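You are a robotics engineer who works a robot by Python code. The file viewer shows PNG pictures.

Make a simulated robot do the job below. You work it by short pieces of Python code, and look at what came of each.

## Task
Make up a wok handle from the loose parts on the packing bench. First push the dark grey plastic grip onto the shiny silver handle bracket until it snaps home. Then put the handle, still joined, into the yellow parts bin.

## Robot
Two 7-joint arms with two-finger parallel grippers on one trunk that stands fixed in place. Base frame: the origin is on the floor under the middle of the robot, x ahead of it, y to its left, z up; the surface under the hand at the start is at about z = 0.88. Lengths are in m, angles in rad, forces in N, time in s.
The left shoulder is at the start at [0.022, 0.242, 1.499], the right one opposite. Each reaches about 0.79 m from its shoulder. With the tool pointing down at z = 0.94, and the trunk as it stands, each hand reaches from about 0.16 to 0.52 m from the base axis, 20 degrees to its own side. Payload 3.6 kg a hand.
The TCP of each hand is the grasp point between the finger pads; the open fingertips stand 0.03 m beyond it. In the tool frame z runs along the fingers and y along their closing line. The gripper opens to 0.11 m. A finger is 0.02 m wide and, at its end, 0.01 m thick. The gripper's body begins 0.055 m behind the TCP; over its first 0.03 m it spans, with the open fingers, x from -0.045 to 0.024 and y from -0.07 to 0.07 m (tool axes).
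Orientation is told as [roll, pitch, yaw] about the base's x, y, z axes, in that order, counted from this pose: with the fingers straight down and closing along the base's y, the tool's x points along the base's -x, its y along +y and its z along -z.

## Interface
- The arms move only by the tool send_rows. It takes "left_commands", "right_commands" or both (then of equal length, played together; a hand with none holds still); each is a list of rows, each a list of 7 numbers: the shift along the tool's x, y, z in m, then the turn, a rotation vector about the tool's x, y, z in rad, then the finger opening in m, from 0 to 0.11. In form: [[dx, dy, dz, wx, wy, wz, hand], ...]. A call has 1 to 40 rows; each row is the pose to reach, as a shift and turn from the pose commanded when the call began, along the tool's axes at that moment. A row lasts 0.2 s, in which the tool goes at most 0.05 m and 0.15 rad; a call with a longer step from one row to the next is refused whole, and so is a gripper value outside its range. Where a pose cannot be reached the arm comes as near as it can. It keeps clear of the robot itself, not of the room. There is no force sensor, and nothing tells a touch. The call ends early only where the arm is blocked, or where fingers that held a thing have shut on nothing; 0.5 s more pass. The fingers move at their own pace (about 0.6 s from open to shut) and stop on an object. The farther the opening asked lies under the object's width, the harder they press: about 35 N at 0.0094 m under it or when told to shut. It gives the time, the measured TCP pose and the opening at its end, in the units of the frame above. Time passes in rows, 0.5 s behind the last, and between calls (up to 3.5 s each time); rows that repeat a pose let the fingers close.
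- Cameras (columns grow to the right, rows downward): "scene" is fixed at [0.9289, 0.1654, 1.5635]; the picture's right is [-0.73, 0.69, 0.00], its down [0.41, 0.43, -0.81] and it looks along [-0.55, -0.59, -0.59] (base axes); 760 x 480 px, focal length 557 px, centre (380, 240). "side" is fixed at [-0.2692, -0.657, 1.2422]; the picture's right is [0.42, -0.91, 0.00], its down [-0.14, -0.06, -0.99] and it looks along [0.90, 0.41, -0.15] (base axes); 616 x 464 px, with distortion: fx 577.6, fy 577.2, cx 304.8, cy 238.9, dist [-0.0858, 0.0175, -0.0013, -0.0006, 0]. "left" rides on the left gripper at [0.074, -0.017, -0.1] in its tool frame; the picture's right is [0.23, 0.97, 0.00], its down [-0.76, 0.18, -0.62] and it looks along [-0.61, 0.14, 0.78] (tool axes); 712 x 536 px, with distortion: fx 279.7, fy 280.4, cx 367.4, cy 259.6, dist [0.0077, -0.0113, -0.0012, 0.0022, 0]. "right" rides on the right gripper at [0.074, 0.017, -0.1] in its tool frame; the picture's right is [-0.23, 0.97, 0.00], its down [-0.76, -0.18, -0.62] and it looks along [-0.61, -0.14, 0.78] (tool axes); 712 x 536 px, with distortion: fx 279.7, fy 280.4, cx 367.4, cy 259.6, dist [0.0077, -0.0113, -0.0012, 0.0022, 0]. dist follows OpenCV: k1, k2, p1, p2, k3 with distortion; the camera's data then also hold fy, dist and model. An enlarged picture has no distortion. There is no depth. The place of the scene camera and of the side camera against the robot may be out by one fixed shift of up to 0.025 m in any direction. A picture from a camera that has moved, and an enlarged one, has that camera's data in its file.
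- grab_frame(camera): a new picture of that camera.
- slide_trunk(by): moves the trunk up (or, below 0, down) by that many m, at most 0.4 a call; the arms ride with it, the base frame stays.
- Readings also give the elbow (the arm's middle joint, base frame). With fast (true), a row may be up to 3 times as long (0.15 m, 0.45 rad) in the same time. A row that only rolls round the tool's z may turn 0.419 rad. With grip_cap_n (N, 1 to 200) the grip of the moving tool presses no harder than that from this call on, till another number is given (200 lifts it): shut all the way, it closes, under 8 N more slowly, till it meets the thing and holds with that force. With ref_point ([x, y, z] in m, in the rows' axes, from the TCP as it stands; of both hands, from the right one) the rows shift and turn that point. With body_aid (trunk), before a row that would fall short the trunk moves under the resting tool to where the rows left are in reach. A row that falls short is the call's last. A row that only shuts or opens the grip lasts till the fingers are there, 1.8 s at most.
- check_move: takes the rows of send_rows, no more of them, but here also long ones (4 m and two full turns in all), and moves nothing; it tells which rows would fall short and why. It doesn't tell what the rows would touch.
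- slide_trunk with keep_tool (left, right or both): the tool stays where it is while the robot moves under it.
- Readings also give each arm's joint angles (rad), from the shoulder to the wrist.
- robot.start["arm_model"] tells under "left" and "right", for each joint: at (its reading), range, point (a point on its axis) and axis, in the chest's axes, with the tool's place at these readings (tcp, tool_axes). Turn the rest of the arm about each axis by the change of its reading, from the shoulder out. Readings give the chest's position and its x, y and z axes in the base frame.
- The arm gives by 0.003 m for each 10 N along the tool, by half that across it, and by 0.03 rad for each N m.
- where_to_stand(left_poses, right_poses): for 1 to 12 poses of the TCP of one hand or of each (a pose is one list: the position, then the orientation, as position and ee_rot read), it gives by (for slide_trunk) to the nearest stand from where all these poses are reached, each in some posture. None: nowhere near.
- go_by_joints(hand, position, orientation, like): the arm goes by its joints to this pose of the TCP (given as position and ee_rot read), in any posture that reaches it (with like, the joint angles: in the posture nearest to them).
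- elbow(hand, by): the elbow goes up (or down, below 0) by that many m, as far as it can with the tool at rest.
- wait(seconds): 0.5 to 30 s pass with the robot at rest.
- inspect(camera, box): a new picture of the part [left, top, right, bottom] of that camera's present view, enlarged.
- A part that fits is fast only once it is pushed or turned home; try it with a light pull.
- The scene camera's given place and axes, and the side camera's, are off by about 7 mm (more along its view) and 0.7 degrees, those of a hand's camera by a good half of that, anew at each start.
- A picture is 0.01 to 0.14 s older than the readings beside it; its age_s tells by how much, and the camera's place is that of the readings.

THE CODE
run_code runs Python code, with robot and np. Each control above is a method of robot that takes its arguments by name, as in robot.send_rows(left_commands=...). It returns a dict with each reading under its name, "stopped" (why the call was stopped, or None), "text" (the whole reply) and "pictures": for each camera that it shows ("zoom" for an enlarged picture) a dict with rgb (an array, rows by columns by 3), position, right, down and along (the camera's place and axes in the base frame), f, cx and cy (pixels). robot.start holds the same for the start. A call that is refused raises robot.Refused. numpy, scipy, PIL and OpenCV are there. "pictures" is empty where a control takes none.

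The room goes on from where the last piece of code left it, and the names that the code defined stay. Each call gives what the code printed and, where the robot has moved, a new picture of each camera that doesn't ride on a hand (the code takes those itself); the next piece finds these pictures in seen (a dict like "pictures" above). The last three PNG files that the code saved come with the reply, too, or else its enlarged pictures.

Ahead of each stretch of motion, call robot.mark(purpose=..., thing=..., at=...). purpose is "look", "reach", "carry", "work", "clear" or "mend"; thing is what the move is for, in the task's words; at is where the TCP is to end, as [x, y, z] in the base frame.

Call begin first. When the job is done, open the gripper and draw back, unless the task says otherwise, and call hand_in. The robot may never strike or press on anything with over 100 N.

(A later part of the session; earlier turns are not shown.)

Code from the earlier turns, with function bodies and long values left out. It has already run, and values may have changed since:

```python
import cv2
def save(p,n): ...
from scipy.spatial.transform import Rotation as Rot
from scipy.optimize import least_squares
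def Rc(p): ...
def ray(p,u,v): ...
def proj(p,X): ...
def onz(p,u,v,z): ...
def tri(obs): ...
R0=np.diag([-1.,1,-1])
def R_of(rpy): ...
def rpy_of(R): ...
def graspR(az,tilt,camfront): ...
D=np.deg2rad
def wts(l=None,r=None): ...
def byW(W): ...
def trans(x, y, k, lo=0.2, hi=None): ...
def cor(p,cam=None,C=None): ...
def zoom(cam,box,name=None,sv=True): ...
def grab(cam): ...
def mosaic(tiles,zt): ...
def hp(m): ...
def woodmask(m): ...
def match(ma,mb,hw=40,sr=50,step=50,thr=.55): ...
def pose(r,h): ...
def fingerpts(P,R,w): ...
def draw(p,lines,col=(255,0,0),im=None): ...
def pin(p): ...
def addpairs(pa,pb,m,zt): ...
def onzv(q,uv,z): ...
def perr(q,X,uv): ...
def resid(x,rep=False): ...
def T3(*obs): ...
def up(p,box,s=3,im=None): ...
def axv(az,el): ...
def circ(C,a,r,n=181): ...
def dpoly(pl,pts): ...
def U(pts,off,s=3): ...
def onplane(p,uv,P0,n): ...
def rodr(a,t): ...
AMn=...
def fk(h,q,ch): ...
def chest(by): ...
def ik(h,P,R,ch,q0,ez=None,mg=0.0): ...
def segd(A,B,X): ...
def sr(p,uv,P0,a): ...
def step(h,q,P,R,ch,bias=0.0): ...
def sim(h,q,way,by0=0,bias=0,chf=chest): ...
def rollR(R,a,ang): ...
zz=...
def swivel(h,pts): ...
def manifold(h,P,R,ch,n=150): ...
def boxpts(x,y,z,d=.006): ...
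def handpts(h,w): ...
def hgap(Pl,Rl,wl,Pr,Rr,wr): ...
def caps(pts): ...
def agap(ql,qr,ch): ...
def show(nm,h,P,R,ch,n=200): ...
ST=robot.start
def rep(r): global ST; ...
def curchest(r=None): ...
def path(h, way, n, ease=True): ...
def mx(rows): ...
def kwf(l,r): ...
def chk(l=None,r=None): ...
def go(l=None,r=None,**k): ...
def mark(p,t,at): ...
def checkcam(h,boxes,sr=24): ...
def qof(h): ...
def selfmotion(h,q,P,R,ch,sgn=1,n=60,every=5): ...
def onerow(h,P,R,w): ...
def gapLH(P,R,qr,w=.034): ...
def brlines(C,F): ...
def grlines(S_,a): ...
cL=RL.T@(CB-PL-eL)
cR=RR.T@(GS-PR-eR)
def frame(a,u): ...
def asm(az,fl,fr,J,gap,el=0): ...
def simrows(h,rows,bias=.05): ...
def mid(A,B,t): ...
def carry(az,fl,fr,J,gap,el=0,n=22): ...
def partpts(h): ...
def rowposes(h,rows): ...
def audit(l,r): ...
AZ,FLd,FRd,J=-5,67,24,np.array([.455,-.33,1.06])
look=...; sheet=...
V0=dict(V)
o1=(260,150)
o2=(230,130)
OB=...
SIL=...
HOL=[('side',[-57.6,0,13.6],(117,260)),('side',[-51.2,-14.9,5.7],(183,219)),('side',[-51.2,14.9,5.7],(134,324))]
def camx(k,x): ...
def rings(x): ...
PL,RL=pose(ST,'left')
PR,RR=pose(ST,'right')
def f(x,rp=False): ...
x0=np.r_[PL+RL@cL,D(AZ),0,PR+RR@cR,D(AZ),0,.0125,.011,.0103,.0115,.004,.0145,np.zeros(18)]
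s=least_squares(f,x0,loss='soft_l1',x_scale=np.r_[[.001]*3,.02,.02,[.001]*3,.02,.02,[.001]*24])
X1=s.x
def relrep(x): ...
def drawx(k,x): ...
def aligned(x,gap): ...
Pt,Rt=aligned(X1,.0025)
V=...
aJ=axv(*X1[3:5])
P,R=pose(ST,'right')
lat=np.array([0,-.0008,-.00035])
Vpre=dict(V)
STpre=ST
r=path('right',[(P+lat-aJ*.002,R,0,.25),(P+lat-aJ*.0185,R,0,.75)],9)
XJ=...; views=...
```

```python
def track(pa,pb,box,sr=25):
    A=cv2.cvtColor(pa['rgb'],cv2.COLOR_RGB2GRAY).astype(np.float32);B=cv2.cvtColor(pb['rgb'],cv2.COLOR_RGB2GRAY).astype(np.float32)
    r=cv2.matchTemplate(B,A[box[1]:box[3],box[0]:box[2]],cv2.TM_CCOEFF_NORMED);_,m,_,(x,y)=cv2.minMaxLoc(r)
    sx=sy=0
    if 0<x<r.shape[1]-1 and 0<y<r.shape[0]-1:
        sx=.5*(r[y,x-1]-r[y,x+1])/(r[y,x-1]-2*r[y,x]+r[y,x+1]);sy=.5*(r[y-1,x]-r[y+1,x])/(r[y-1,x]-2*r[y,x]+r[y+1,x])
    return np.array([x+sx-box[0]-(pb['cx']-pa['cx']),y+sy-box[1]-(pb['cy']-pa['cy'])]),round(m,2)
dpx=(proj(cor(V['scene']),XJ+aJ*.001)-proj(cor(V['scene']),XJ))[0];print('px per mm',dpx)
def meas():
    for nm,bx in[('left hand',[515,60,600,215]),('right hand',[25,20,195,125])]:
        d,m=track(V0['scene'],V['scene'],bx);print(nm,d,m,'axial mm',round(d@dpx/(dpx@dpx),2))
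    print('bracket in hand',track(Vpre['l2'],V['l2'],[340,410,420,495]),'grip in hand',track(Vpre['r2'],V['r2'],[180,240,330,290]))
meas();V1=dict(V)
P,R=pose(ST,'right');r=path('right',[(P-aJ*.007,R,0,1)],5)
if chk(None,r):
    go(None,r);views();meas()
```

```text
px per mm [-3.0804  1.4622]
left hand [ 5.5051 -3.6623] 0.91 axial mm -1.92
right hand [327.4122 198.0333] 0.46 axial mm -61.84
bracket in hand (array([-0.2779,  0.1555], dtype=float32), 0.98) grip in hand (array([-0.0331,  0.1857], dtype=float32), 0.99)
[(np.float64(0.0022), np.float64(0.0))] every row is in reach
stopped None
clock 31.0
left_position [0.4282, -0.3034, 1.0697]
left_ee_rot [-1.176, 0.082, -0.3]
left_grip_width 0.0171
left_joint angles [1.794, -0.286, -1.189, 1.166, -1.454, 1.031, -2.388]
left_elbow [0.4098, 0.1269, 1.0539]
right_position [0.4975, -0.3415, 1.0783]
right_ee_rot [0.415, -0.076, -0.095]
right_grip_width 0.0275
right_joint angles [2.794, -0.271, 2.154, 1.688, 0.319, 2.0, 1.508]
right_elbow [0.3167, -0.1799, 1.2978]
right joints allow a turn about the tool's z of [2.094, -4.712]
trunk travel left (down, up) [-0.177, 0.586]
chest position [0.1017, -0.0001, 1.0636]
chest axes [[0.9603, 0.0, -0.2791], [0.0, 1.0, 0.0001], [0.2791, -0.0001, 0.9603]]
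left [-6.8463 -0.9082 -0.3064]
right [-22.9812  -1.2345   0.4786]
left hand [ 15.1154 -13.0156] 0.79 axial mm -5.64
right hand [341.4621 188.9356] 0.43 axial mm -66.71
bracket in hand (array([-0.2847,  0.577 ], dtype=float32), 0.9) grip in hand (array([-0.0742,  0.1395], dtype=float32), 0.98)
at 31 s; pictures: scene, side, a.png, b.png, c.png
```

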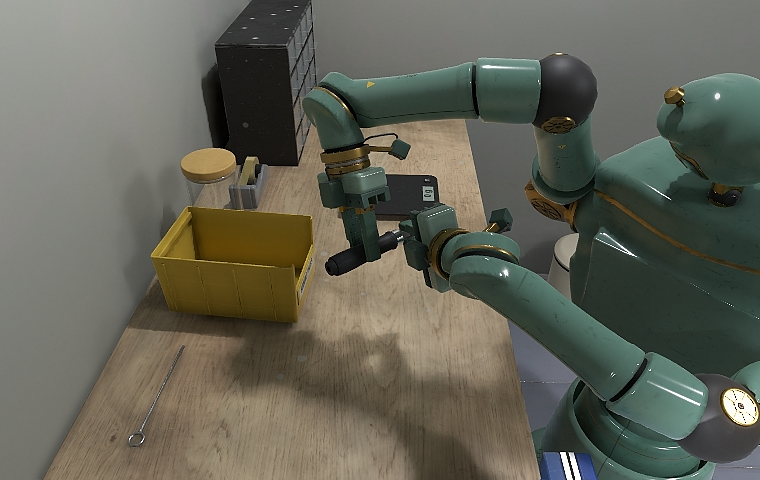

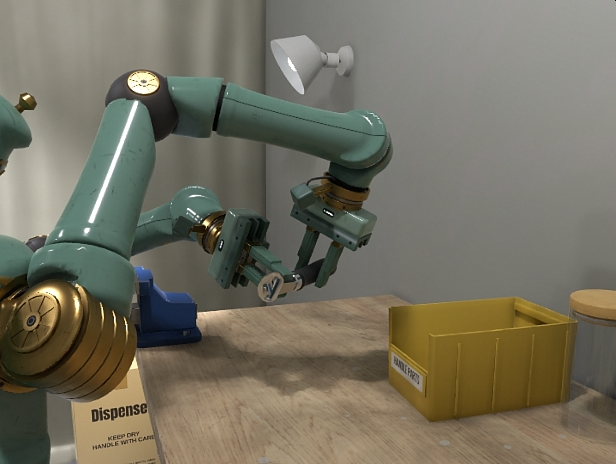

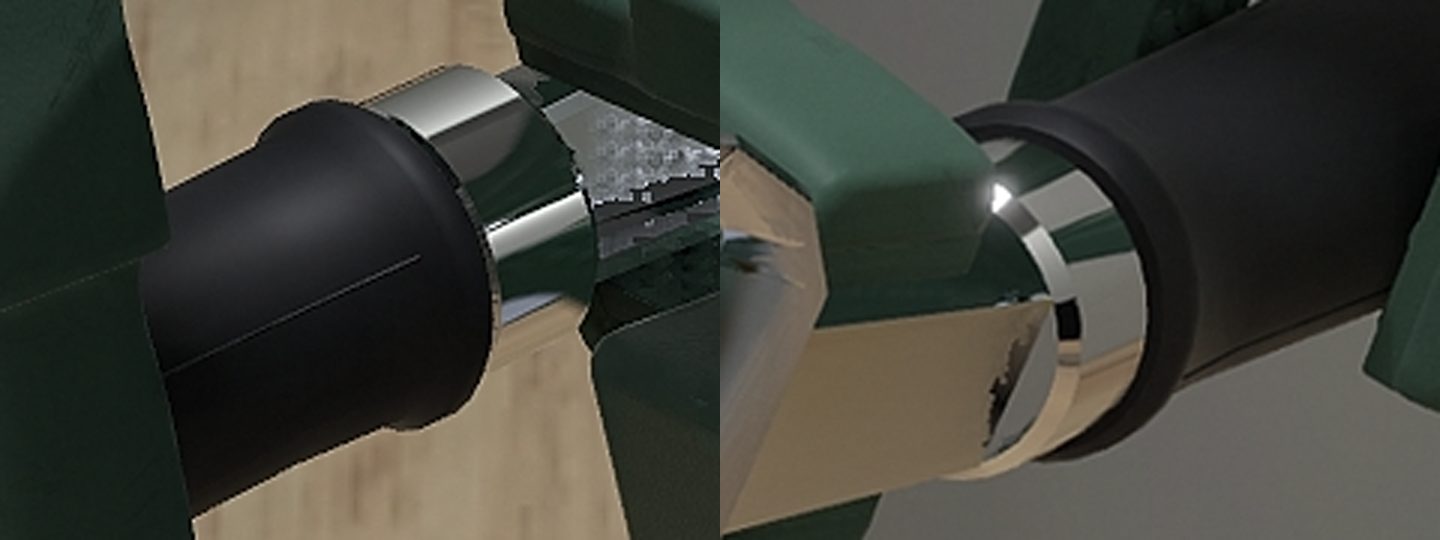

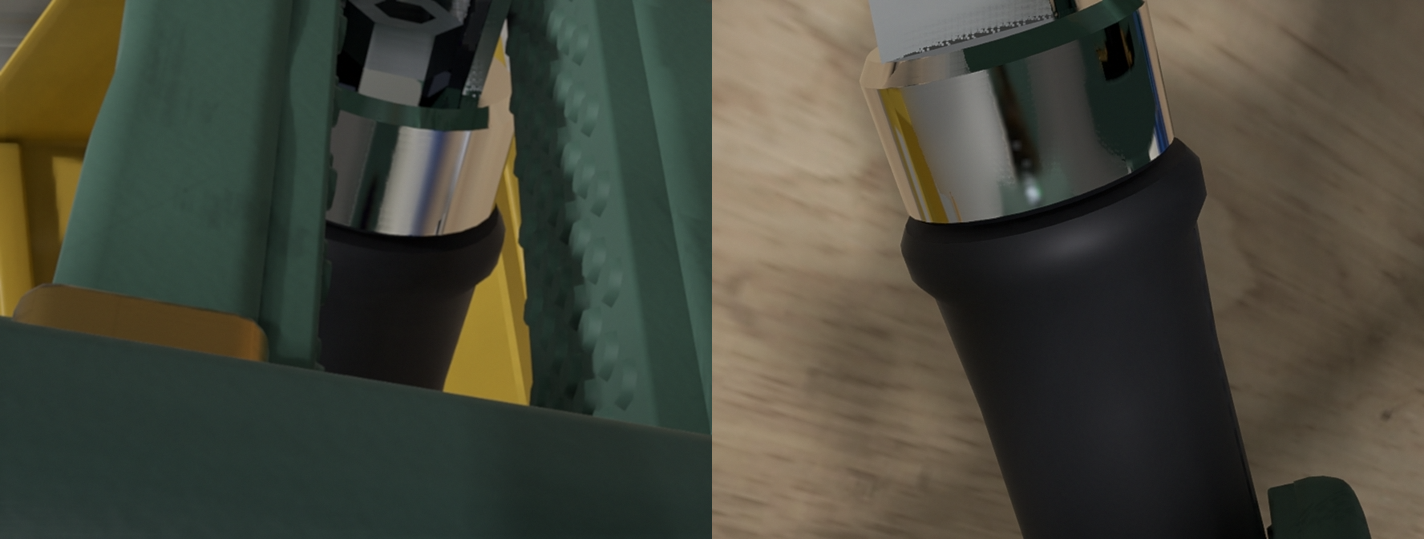

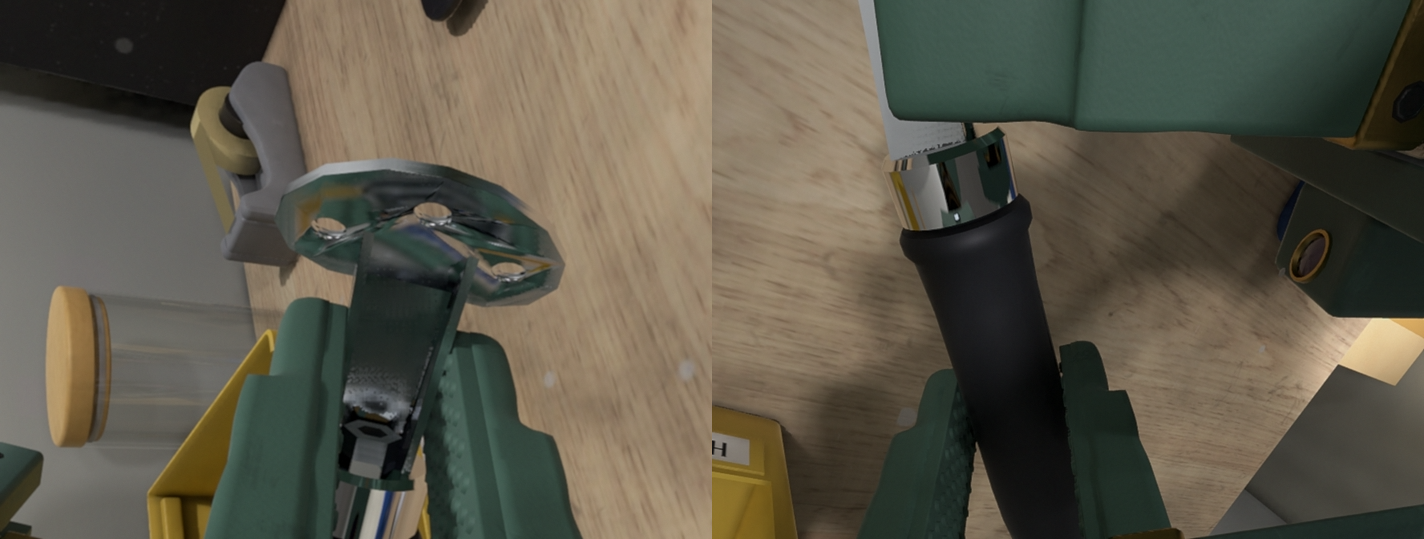

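```python
V2=dict(V)
print('cup vs grip',track(V1['r2'],V2['r2'],[172,150,320,240]))
P,R=pose(ST,'right');r=path('right',[(P+aJ*.0148,R,0,1)],7)
if chk(None,r):
    mark('work','light pull on the grip to check the snap fit',P+aJ*.008);go(None,r);views();meas();print('cup vs grip',track(V1['r2'],V['r2'],[172,150,320,240]))
```

```text
cup vs grip (array([0.1263, 0.3126], dtype=float32), 0.97)
[(np.float64(0.0033), np.float64(0.0))] every row is in reach
stopped None
clock 32.9
left_position [0.435, -0.3018, 1.0687]
left_ee_rot [-1.181, 0.078, -0.281]
left_grip_width 0.0171
left_joint angles [1.794, -0.281, -1.189, 1.159, -1.459, 1.021, -2.381]
left_elbow [0.4141, 0.1289, 1.0526]
right_position [0.5101, -0.3412, 1.0775]
right_ee_rot [0.42, -0.066, -0.094]
right_grip_width 0.0275
right_joint angles [2.765, -0.253, 2.155, 1.632, 0.319, 2.023, 1.524]
right_elbow [0.3216, -0.1877, 1.292]
right joints allow a turn about the tool's z of [2.094, -4.712]
trunk travel left (down, up) [-0.177, 0.586]
chest position [0.1019, -0.0002, 1.0636]
chest axes [[0.9602, 0.0001, -0.2792], [0.0, 1.0, 0.0002], [0.2792, -0.0002, 0.9602]]
left [-0.2132  1.2861 -1.3002]
right [-10.4562   0.1772  -0.3097]
left hand [0.8331 1.1199] 0.92 axial mm -0.08
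right hand [ 87.8 -25.9] 0.71 axial mm -26.52
bracket in hand (array([-0.7959, -0.1284], dtype=float32), 0.96) grip in hand (array([-0.0725,  0.3149], dtype=float32), 0.99)
cup vs grip (array([ -1.532 , -24.3642], dtype=float32), 0.8)
at 33 s; pictures: scene, side, a.png, b.png, c.png
```

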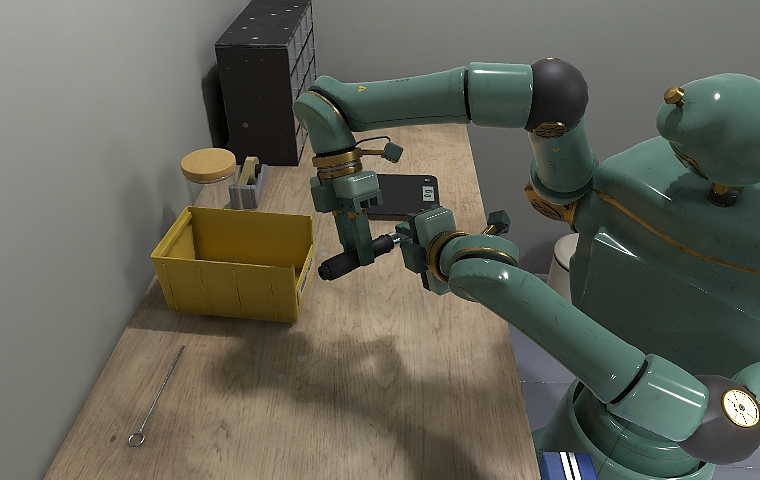

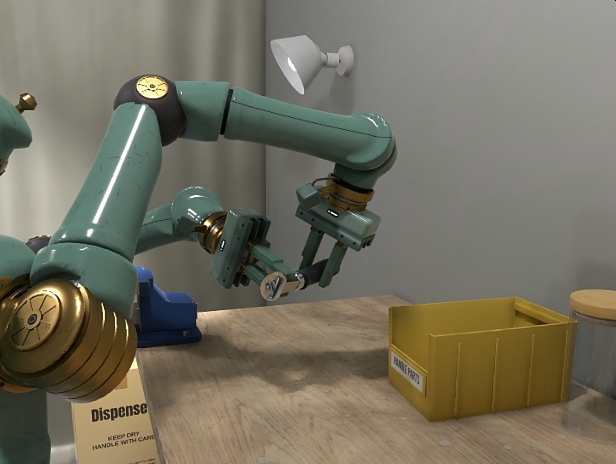

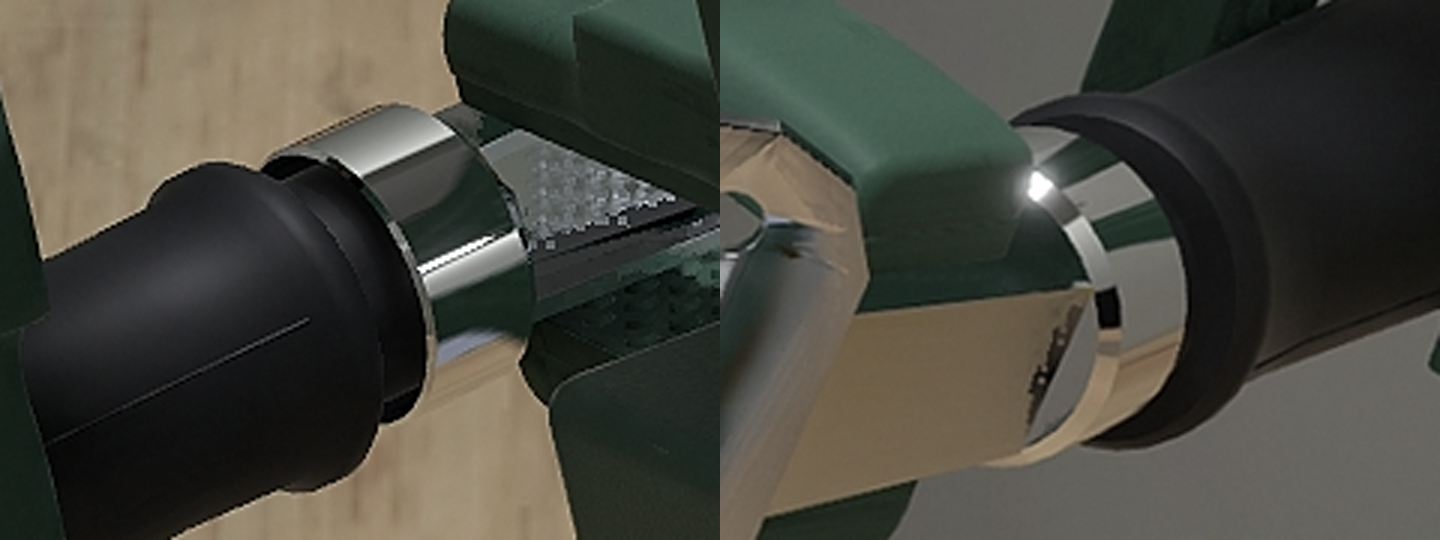

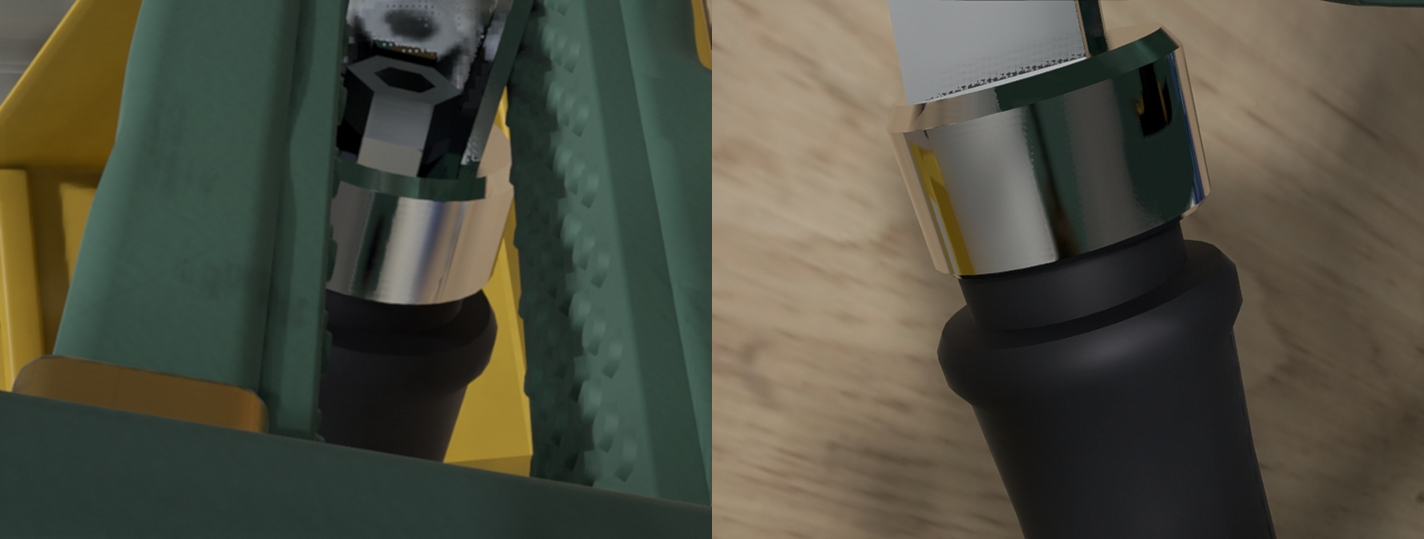

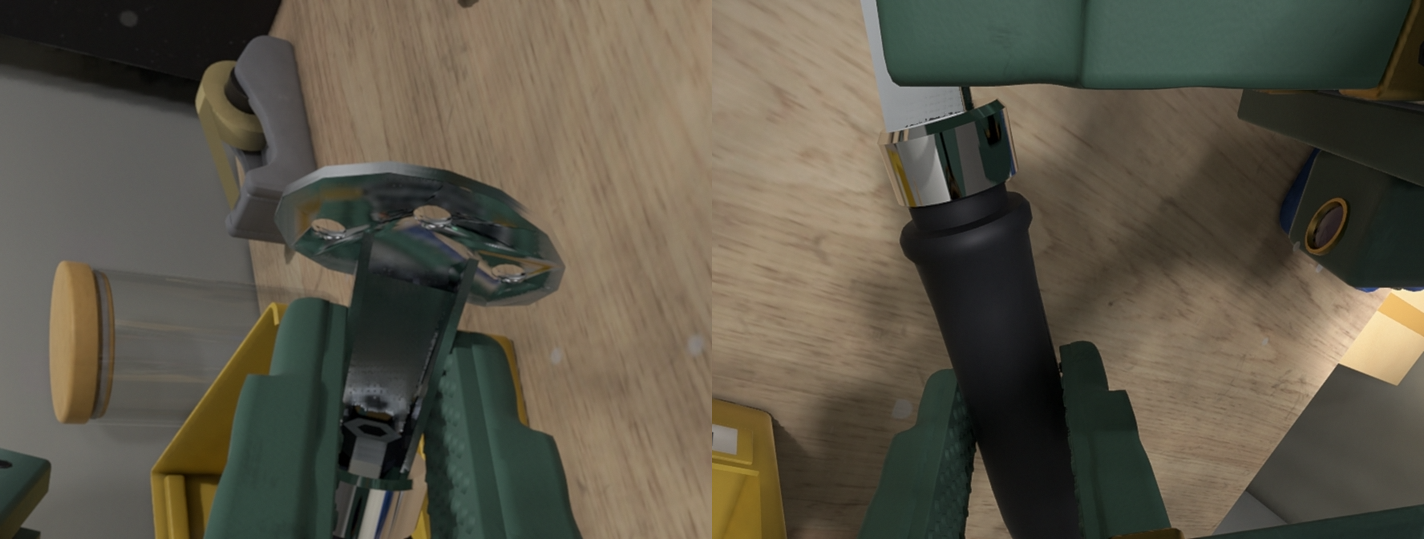

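```python
V3=dict(V)
def gam(im,g=.55): return (255*(im/255.)**g).astype(np.uint8)
def common(p,ref):
    s=ref['f']/p['f'];M_=np.array([[s,0,ref['cx']-s*p['cx']],[0,s,ref['cy']-s*p['cy']]]);return cv2.warpAffine(p['rgb'],M_,p['rgb'].shape[1::-1],flags=cv2.INTER_CUBIC)
ref=V1['right'];ims=[gam(up(None,[130,0,530,370],2,common(v['right'],ref))) for v in(Vpre,V1,V2,V3)]
sheet(ims[:2],'a.png');sheet(ims[2:],'b.png')
ref=V1['left'];sheet([gam(up(None,[300,100,560,380],2,common(v['left'],ref))) for v in(V1,V2,V3)],'c.png')
```

```text
at 33 s; pictures: a.png, b.png, c.png
```

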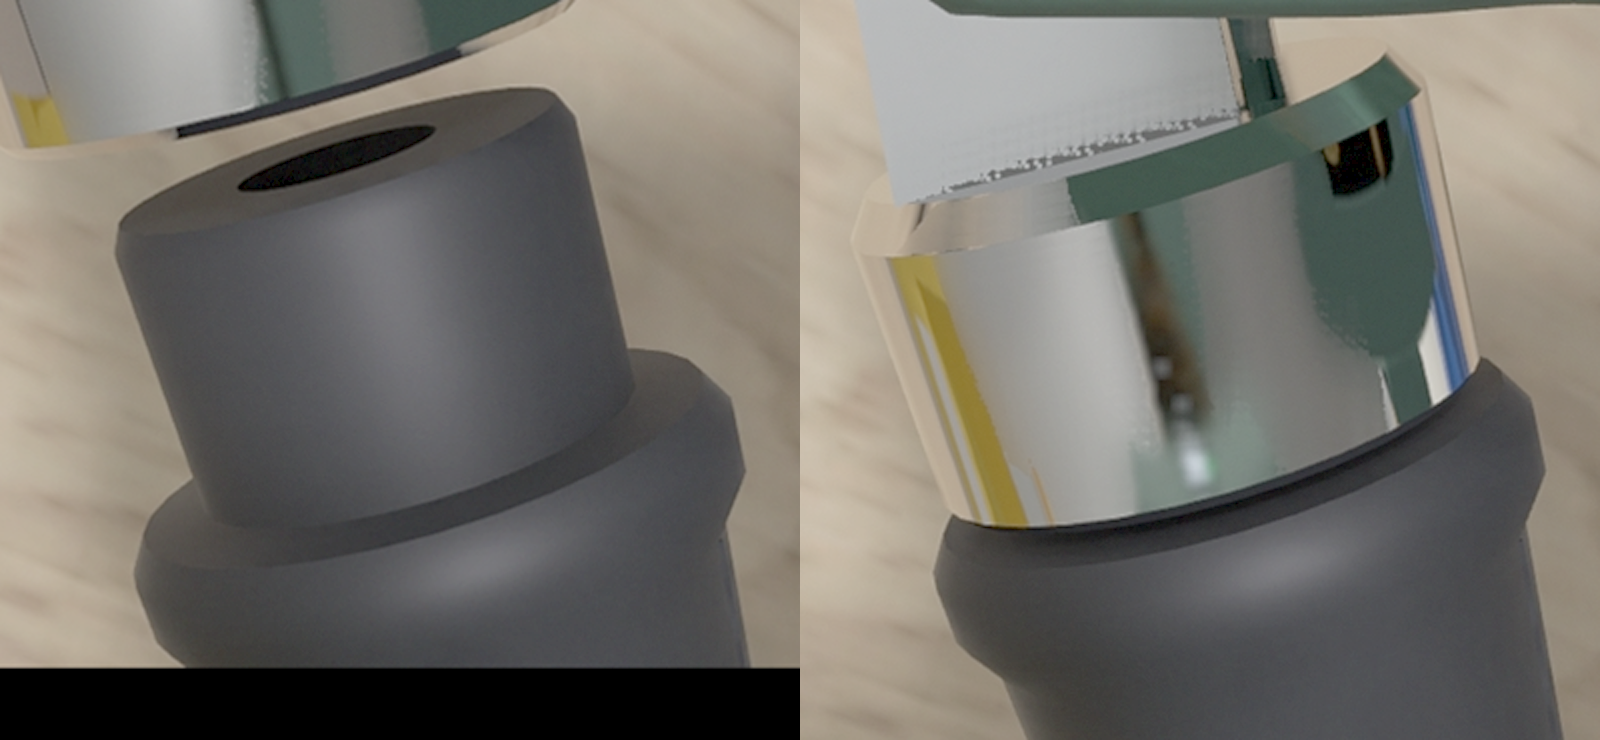

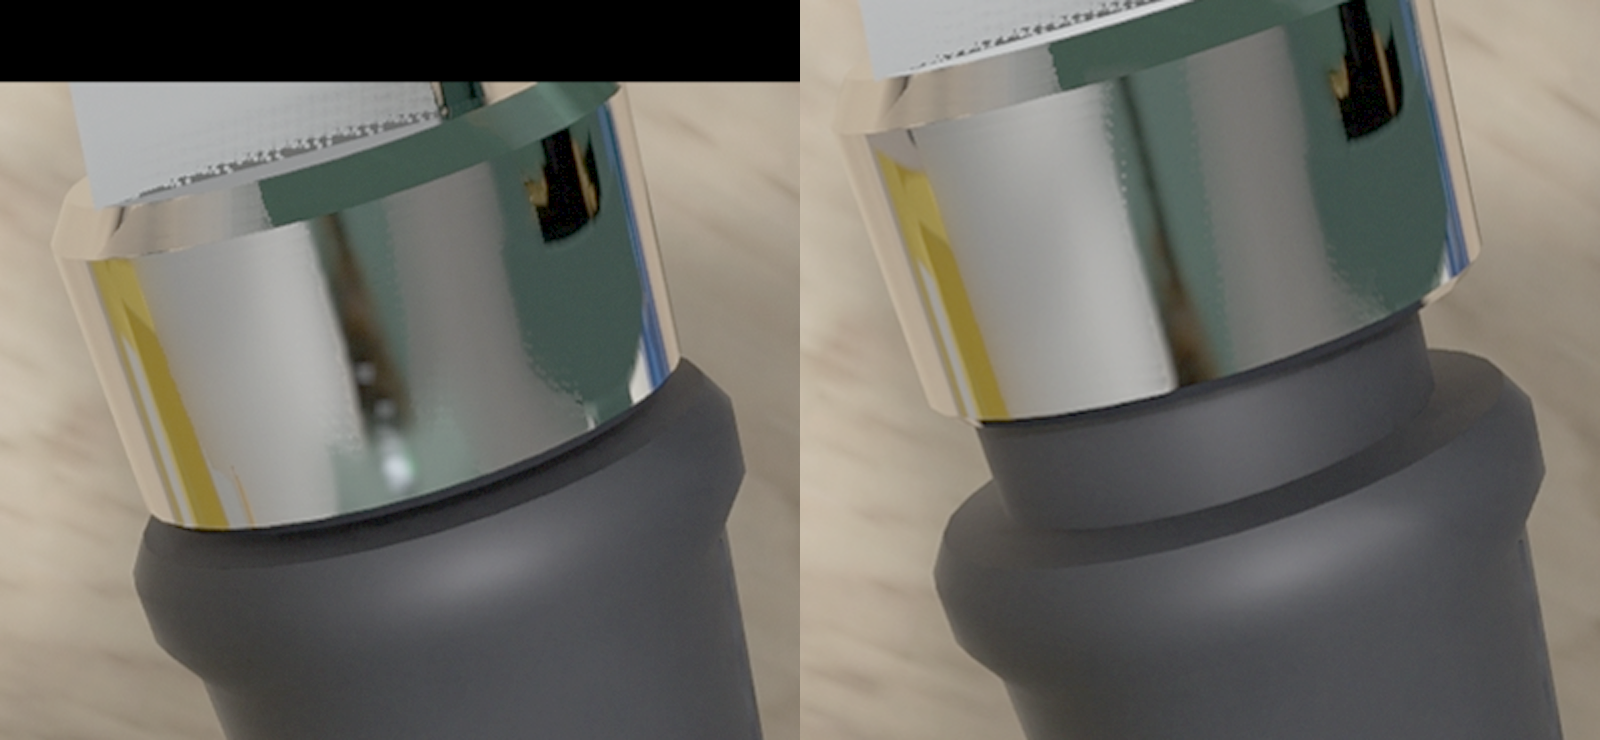

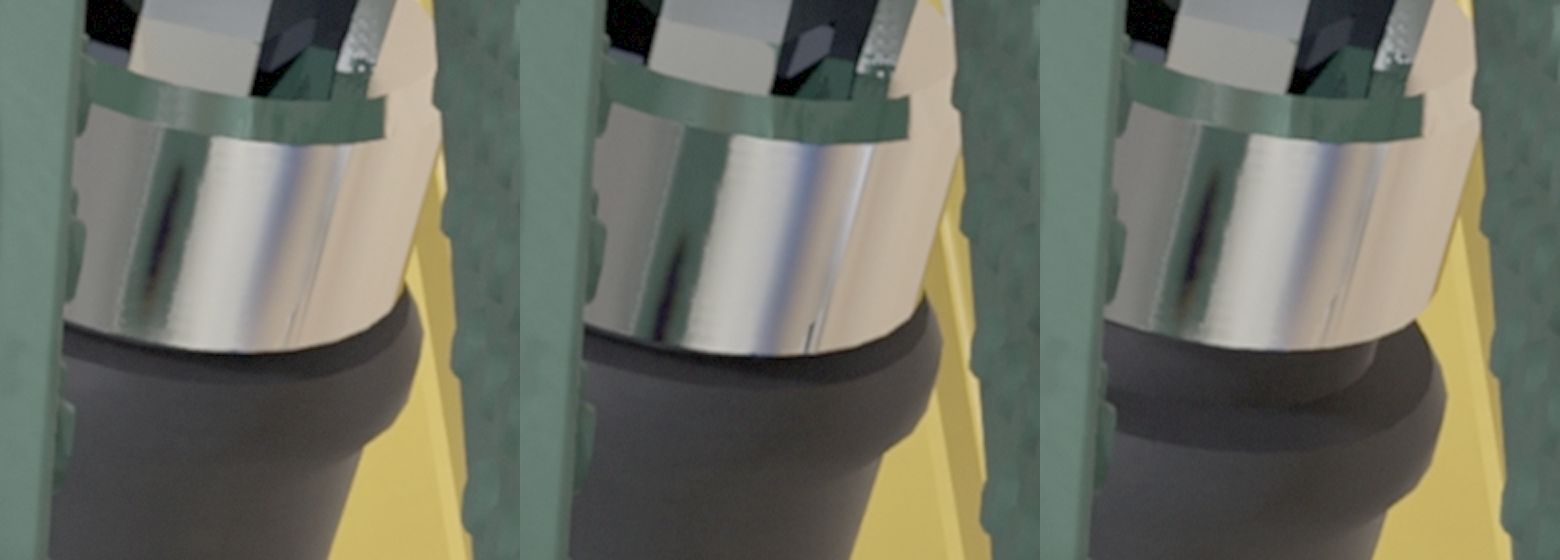

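```python
ch=curchest()
def jac(h,q,X=None,ch=ch):
    p,r,pts,ax=fk(h,q,ch);X=p if X is None else X;return np.r_[np.cross(ax,X-pts).T,ax.T]
q0=np.array([1.794,-0.281,-1.187,1.160,-1.459,1.021,-2.381]);q1=np.array([1.794,-0.286,-1.189,1.166,-1.454,1.031,-2.388])
Jl=jac('left',q0,X1[:3]);tl=Jl[:3].T@(-aJ);print('lever L',tl,'dq',q1-q0,'k/F',tl/(q1-q0+1e-9),'dx',Jl@(q1-q0))
Jr=jac('right',qof('right'),X1[:3]);tr=Jr[:3].T@aJ;print('lever R',tr)
kF=np.array([90,90,70,70,17,17,3.]);print('give L,R (mm)',(tl**2/kF).sum()*1e3,(tr**2/kF).sum()*1e3)
for h in('left','right'):
    J_=jac(h,AMn[h]['at'],ch=chest(0));print(h,np.diag(J_@np.diag(1/kF)@J_.T))
q,e,er,pts=ik('right',np.array([.35,-.15,1.05]),R0,chest(0),np.array([.3,.5,.3,1.8,0,-2,0.]));J_=jac('right',q,ch=chest(0));print(q,e,np.diag(J_@np.diag(1/kF)@J_.T))
sheet([up(V3['scene'],[300,150,490,320],4),up(V3['side'],[230,150,400,320],4)],'a.png');sheet([up(V2['scene'],[330,140,520,310],4),up(V2['side'],[210,150,380,320],4)],'b.png')
```

```text
lever L [ 0.0009 -0.5388 -0.0304  0.4196  0.1414  0.1337  0.0003] dq [ 0.    -0.005 -0.002  0.006  0.005  0.01  -0.007] k/F [901280.0657    107.752      15.2086     69.9306     28.286      13.3693     -0.0376] dx [-0.0075 -0.0013 -0.001   0.0052  0.0009 -0.0193]
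lever R [-0.0008 -0.0355  0.0447 -0.2165  0.1667  0.0038 -0.0013]
give L,R (mm) 7.981398133880565 2.3485181421263115
left [0.0053 0.0031 0.0026 0.0512 0.0756 0.375 ]
right [0.004  0.0034 0.0026 0.0419 0.0814 0.3785]
[ 0.048  -0.4014  0.0691  1.7606  0.3635 -2.1964  0.6353] 5.357575614249134e-08 [0.0037 0.0063 0.0025 0.0823 0.055  0.3645]
at 33 s; pictures: a.png, b.png
```

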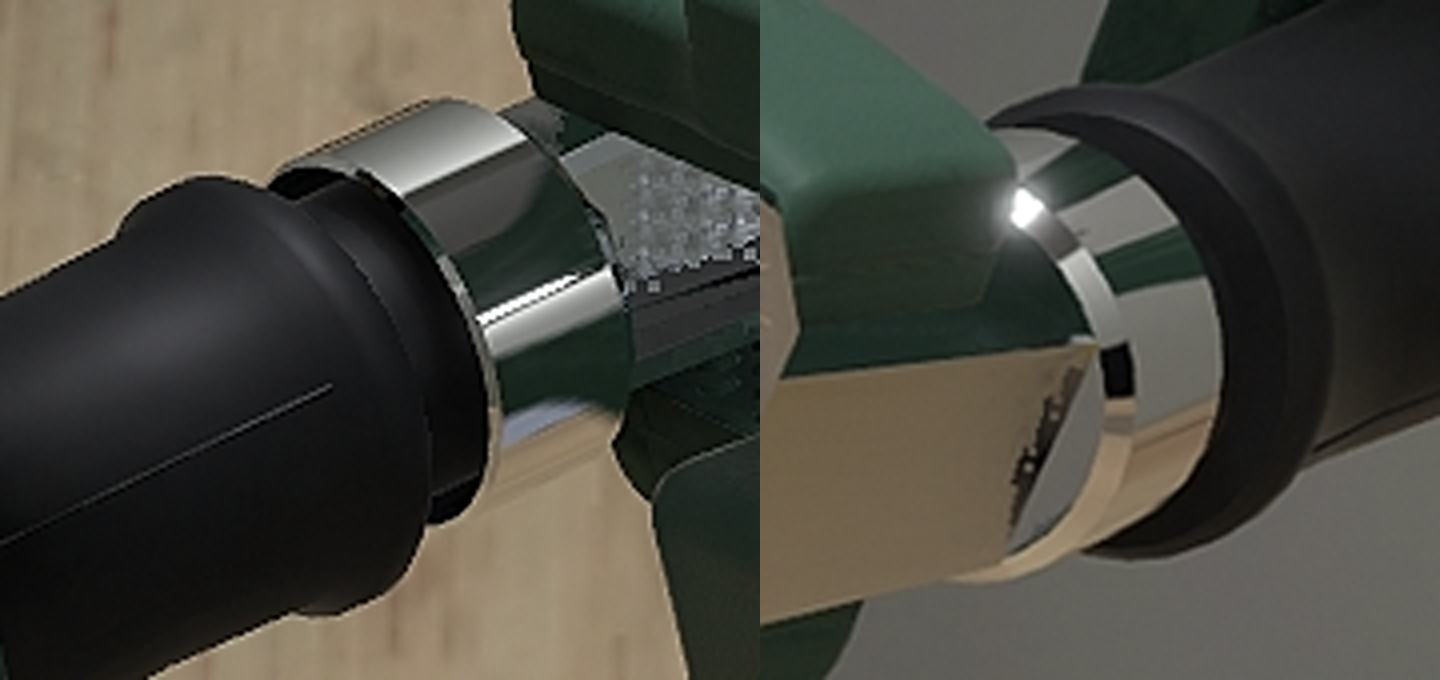

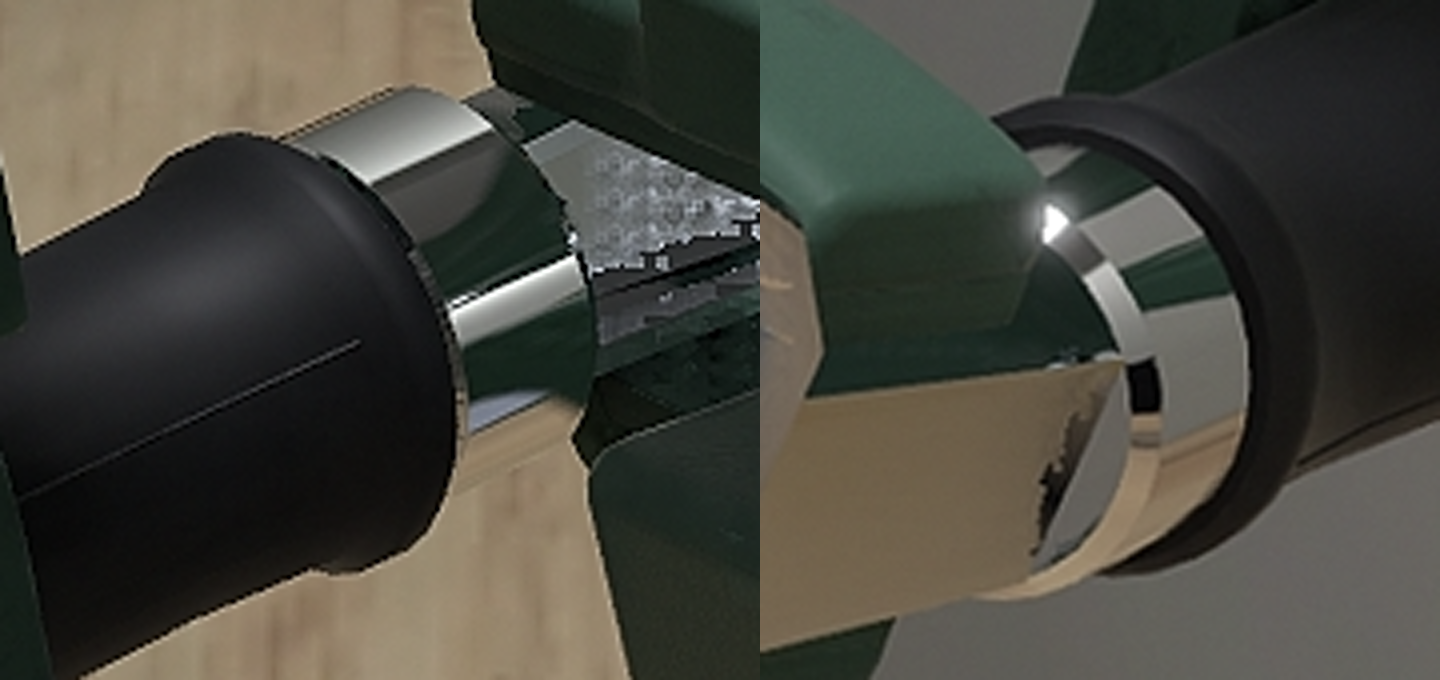

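```python
P,R=pose(ST,'right');r=path('right',[(P+aJ*.017,R,0,1)],5)
if chk(None,r):
    mark('mend','dark grey plastic grip, drawn clear to press it home again',P+aJ*.017);go(None,r)
    V=look(X1[:3]+.005*aJ);V['scene2']=zoom('scene',[295,215,422,295]);V4=dict(V);V4['l2']=zoom('left',[240,90,480,270]);V4['r2']=zoom('right',[190,0,600,308])
    save(up(V['scene'],[260,150,500,340],5),'a.png');save(gam(up(V['side'],[230,130,440,320],5),.7),'b.png');sheet([gam(V['left']['rgb'],.7),gam(V['right']['rgb'],.7)],'c.png')
```

```text
[(np.float64(0.0053), np.float64(0.0))] every row is in reach
stopped None
clock 34.2
left_position [0.4348, -0.3017, 1.0692]
left_ee_rot [-1.179, 0.075, -0.28]
left_grip_width 0.0171
left_joint angles [1.798, -0.281, -1.187, 1.162, -1.461, 1.021, -2.377]
left_elbow [0.4141, 0.1289, 1.0526]
right_position [0.5258, -0.3428, 1.0767]
right_ee_rot [0.42, -0.067, -0.094]
right_grip_width 0.0275
right_joint angles [2.745, -0.225, 2.173, 1.564, 0.325, 2.023, 1.566]
right_elbow [0.3269, -0.193, 1.288]
right joints allow a turn about the tool's z of [1.92, -4.887]
trunk travel left (down, up) [-0.177, 0.586]
chest position [0.1021, 0.0, 1.0624]
chest axes [[0.9598, 0.0001, -0.2805], [0.0, 1.0, 0.0003], [0.2805, -0.0002, 0.9598]]
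at 34 s; pictures: scene, side, a.png, b.png, c.png
```

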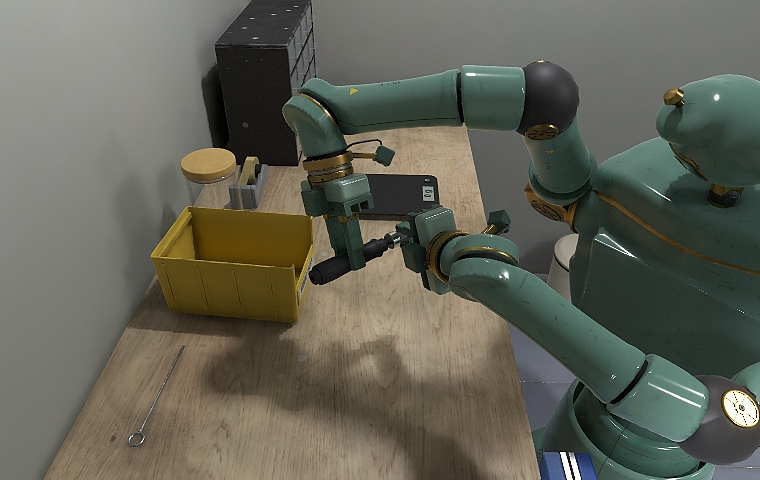

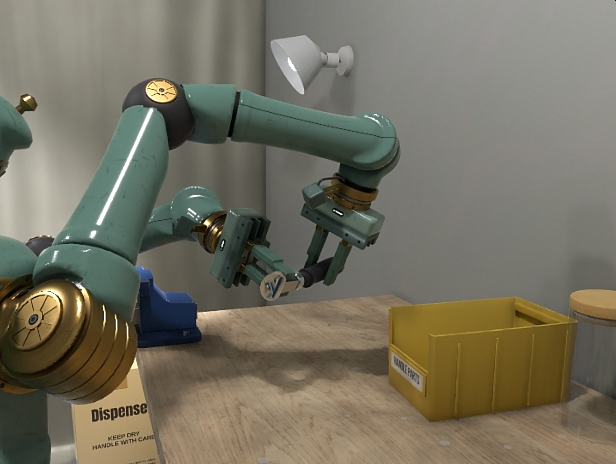

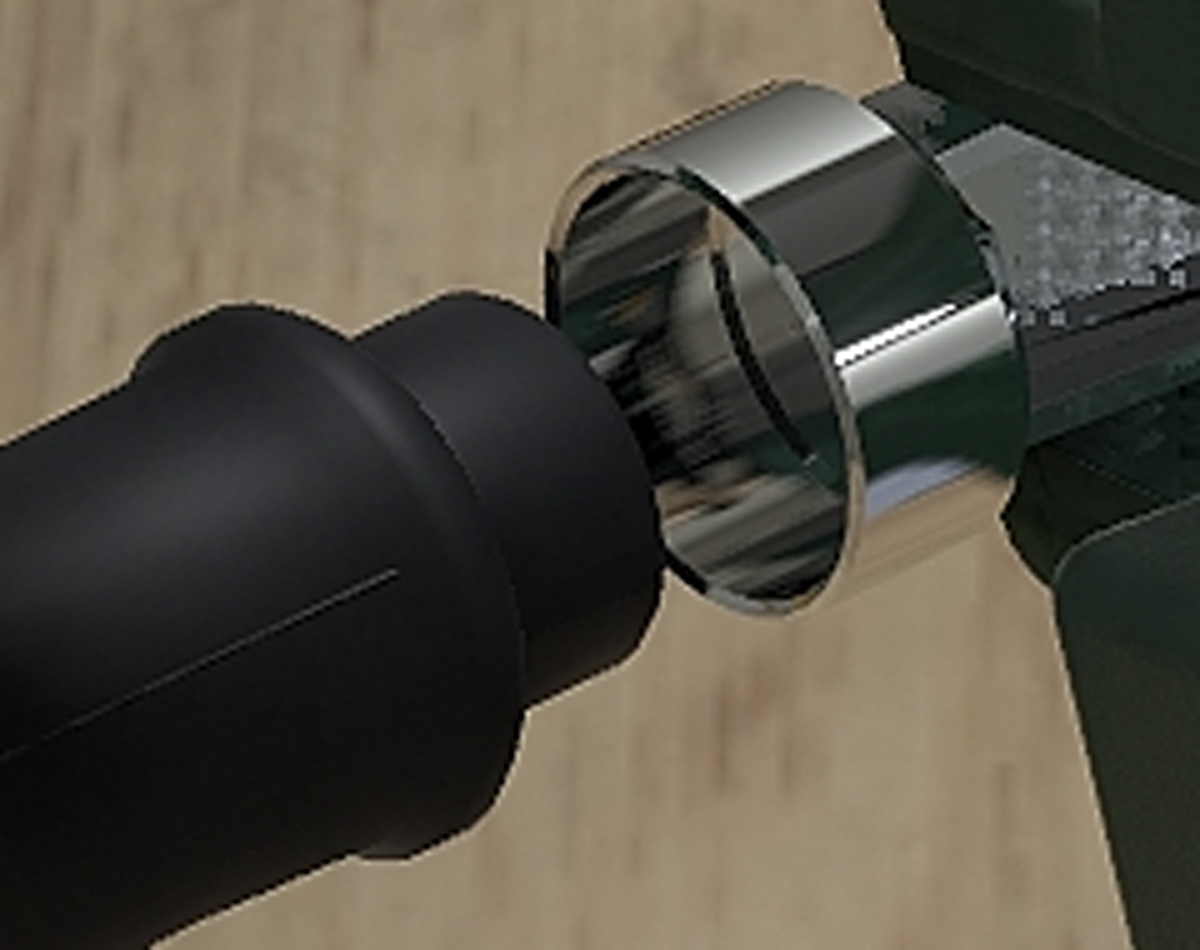

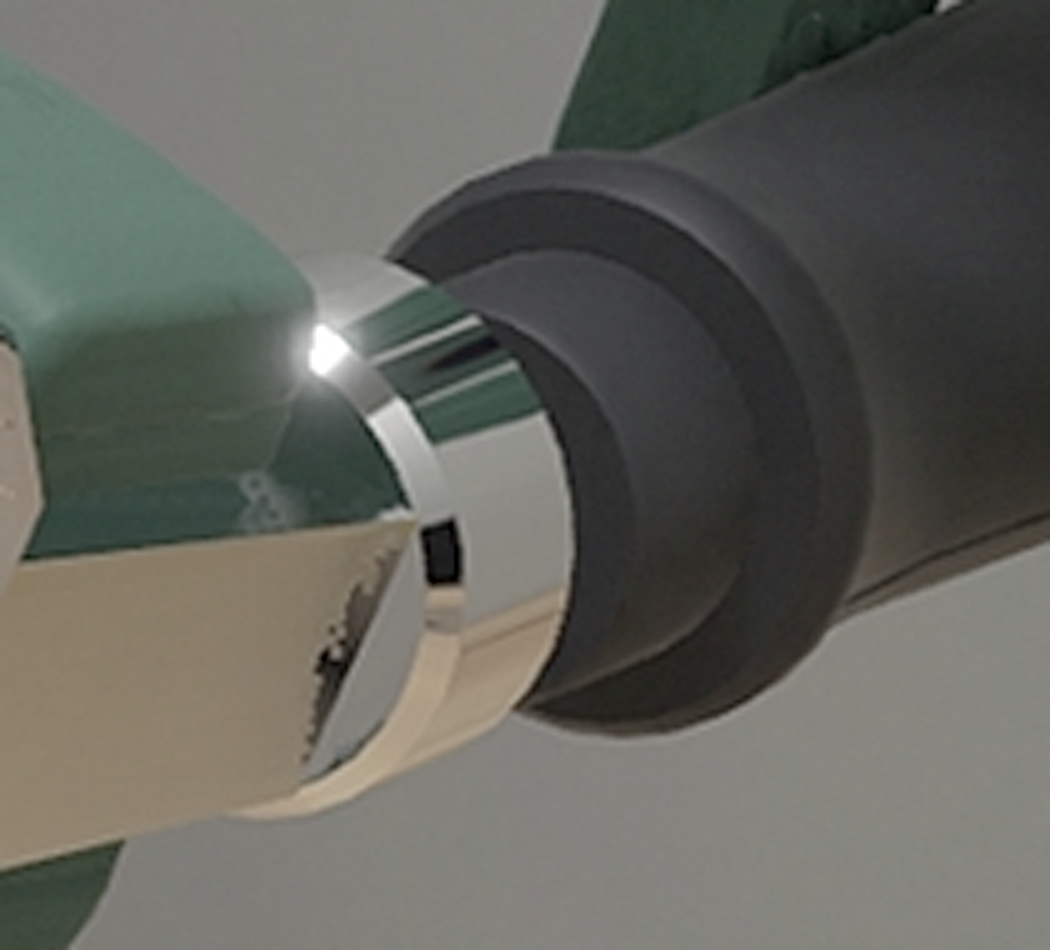

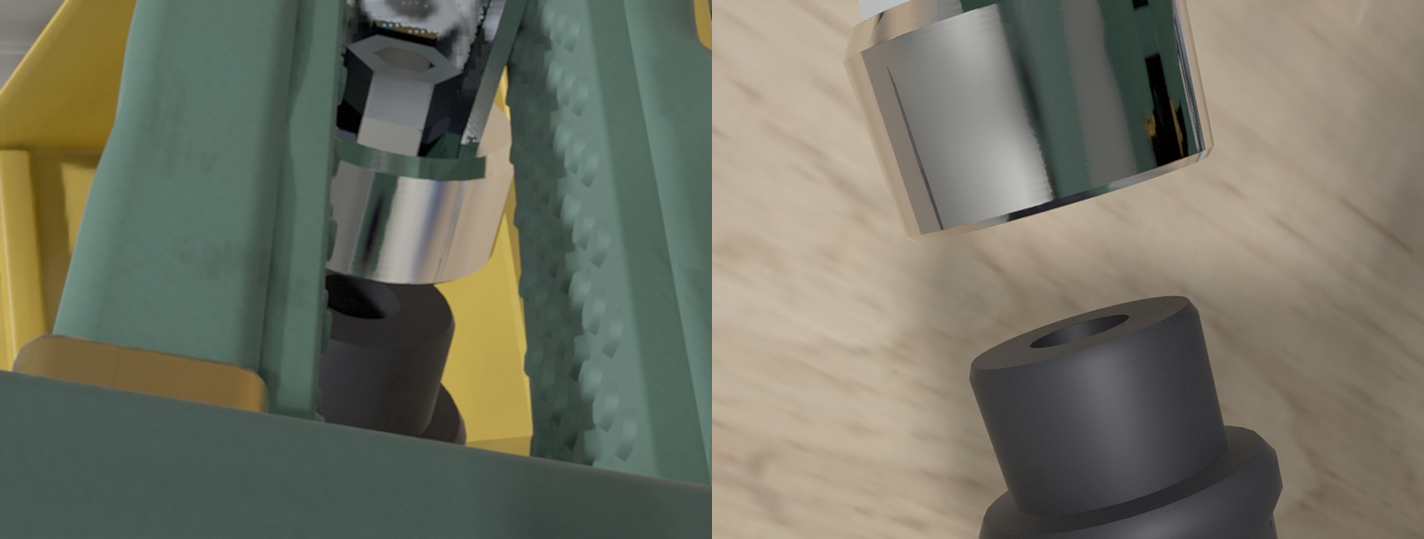

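```python
dt,_=track(V0['scene2'],V['scene2'],[50,350,110,415]);print(dt)
OB0=OB
OB=[('scene','cm',U([(590,162),(558,205),(546,260),(547,310),(668,565),(715,600),(770,616),(815,603),(850,560),(864,490),(858,415),(835,345),(795,275),(745,205),(690,170),(640,157)],o1,5)),
('scene','cb',U([(795,81),(845,93),(895,128),(940,178),(1003,292),(1028,380),(1025,450)],o1,5)),
('scene','st',U([(470,291),(530,307),(580,350),(620,405),(650,480),(664,560),(655,620),(630,657)],o1,5)),
('side','cm',U([(385,258),(435,283),(490,325),(540,400),(565,470),(574,540),(566,610),(540,672),(510,712)],o2,5)),
('side','cb',U([(350,343),(402,398),(438,460),(457,520),(463,585),(453,660),(422,728),(375,780),(310,813)],o2,5)),
('side','sr',U([(555,250),(620,262),(690,315),(735,385),(752,460)],o2,5)),
('right','sh',[(318,347),(416,316),(365,323),(370,341)]),('right','st',[(259,374),(484,306),(377,357)]),('right','sr',[(302,506),(357,515),(437,497),(511,455)]),
('right','cm',[(197,236),(501,146),(350,198)]),('right','cb',[(150,52),(288,3)]),
('left','cm',[(330,270),(380,281),(420,284),(460,277),(487,262)]),('left','cb',[(340,162),(390,174),(440,180),(483,177)]),('left','st',[(435,285),(450,303),(455,325)]),('left','sh',[(399,303),(370,319),(340,312),(380,283)])]+[(k,n,np.array(p)+dt) for k,n,p in OB0 if k=='scene2']
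SIL=[('right','c',[(133,60),(194,228),(473,0),(500,135)]),('right','s',[(261,388),(296,487),(487,315),(513,424)]),('scene','s',U([(365,333),(440,300),(535,707),(610,670)],o1,5)),('scene','c',U([(615,150),(760,86),(855,592),(995,522)],o1,5)),('side','s',U([(450,283),(510,258),(560,692),(660,655)],o2,5))]
dh,_=track(V0['side'],V['side'],[85,195,215,345]);dh=dh+np.array([V['side']['cx']-V0['side']['cx'],V['side']['cy']-V0['side']['cy']]);print(dh)
HOL0=HOL;HOL=[(k,X,np.array(uv)+dh) for k,X,uv in HOL0]
PL,RL=pose(ST,'left');PR,RR=pose(ST,'right');x0=X1.copy();x0[5:8]=X1[:3]+.009*aJ;x0[8:10]=X1[3:5]
s=least_squares(f,x0,loss='soft_l1',x_scale=np.r_[[.001]*3,.02,.02,[.001]*3,.02,.02,[.001]*24]);X4=s.x;f(X4,True);relrep(X4);print(X4[10:16]*1e3)
kF=np.array([90,90,70,70,20,15,8.])
DL=(lambda J_:J_@(J_[:3].T@(-aJ)/kF))(jac('left',qof('left'),X4[:3]));DR=(lambda J_:J_@(J_[:3].T@(aJ)/kF))(jac('right',qof('right'),X4[:3]+.02*aJ));print(DL,DR)
```

```text
[33.9368 -5.8821]
[ 9.2099 -5.7154]
scene cm [0.07 0.   0.   0.02 0.11 0.04 0.14 0.31 0.2  0.03 0.15 0.15 0.01 0.23 0.07 0.27]
scene cb [0.13 0.06 0.06 0.06 0.05 0.24 0.09]
scene st [0.06 0.04 0.1  0.17 0.03 0.03 0.11 0.04]
side cm [0.08 0.01 0.11 0.01 0.03 0.02 0.1  0.13 0.2 ]
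side cb [0.09 0.03 0.   0.04 0.1  0.09 0.06 0.07 0.22]
side sr [0.14 0.17 0.05 0.13 0.27]
right sh [0.23 0.06 0.16 0.1 ]
right st [0.06 0.07 0.06]
right sr [0.   0.05 0.09 0.09]
right cm [0.02 0.01 0.15]
right cb [0.02 0.04]
left cm [0.   0.03 0.03 0.06 0.1 ]
left cb [0.18 0.   0.02 0.03]
left st [0.04 0.02 0.02]
left sh [0.04 0.01 0.09 0.06]
scene2 th [0.04 0.2  0.4  0.38]
scene2 tt [0.16 0.11 0.41 0.08 0.16]
right c sil [-0.15 -0.24 -0.02 -0.  ]
right s sil [ 0.05 -0.04 -0.08  0.16]
scene s sil [-0.02 -0.09  0.05 -0.  ]
scene c sil [ 0.05 -0.02  0.03 -0.14]
side s sil [-0.04  0.06 -0.05  0.2 ]
hole [-0.0374  0.3449]
hole [-0.7452 -0.6379]
hole [1.0669 0.7354]
cup [ 0.4548 -0.3295  1.0598] [-4.6098  1.0377] spigot [ 0.4641 -0.3312  1.058 ] [-5.0016  0.4086] rel mm [ 9.311  -0.9592 -1.9019]
[12.681  10.9003 10.3075 11.5285  4.353  11.5616]
[-0.0081 -0.0016 -0.0001  0.0046  0.009  -0.0177] [ 0.0021  0.001   0.0006  0.0027 -0.008   0.0011]
at 34 s; pictures: none, as the robot has not moved
```

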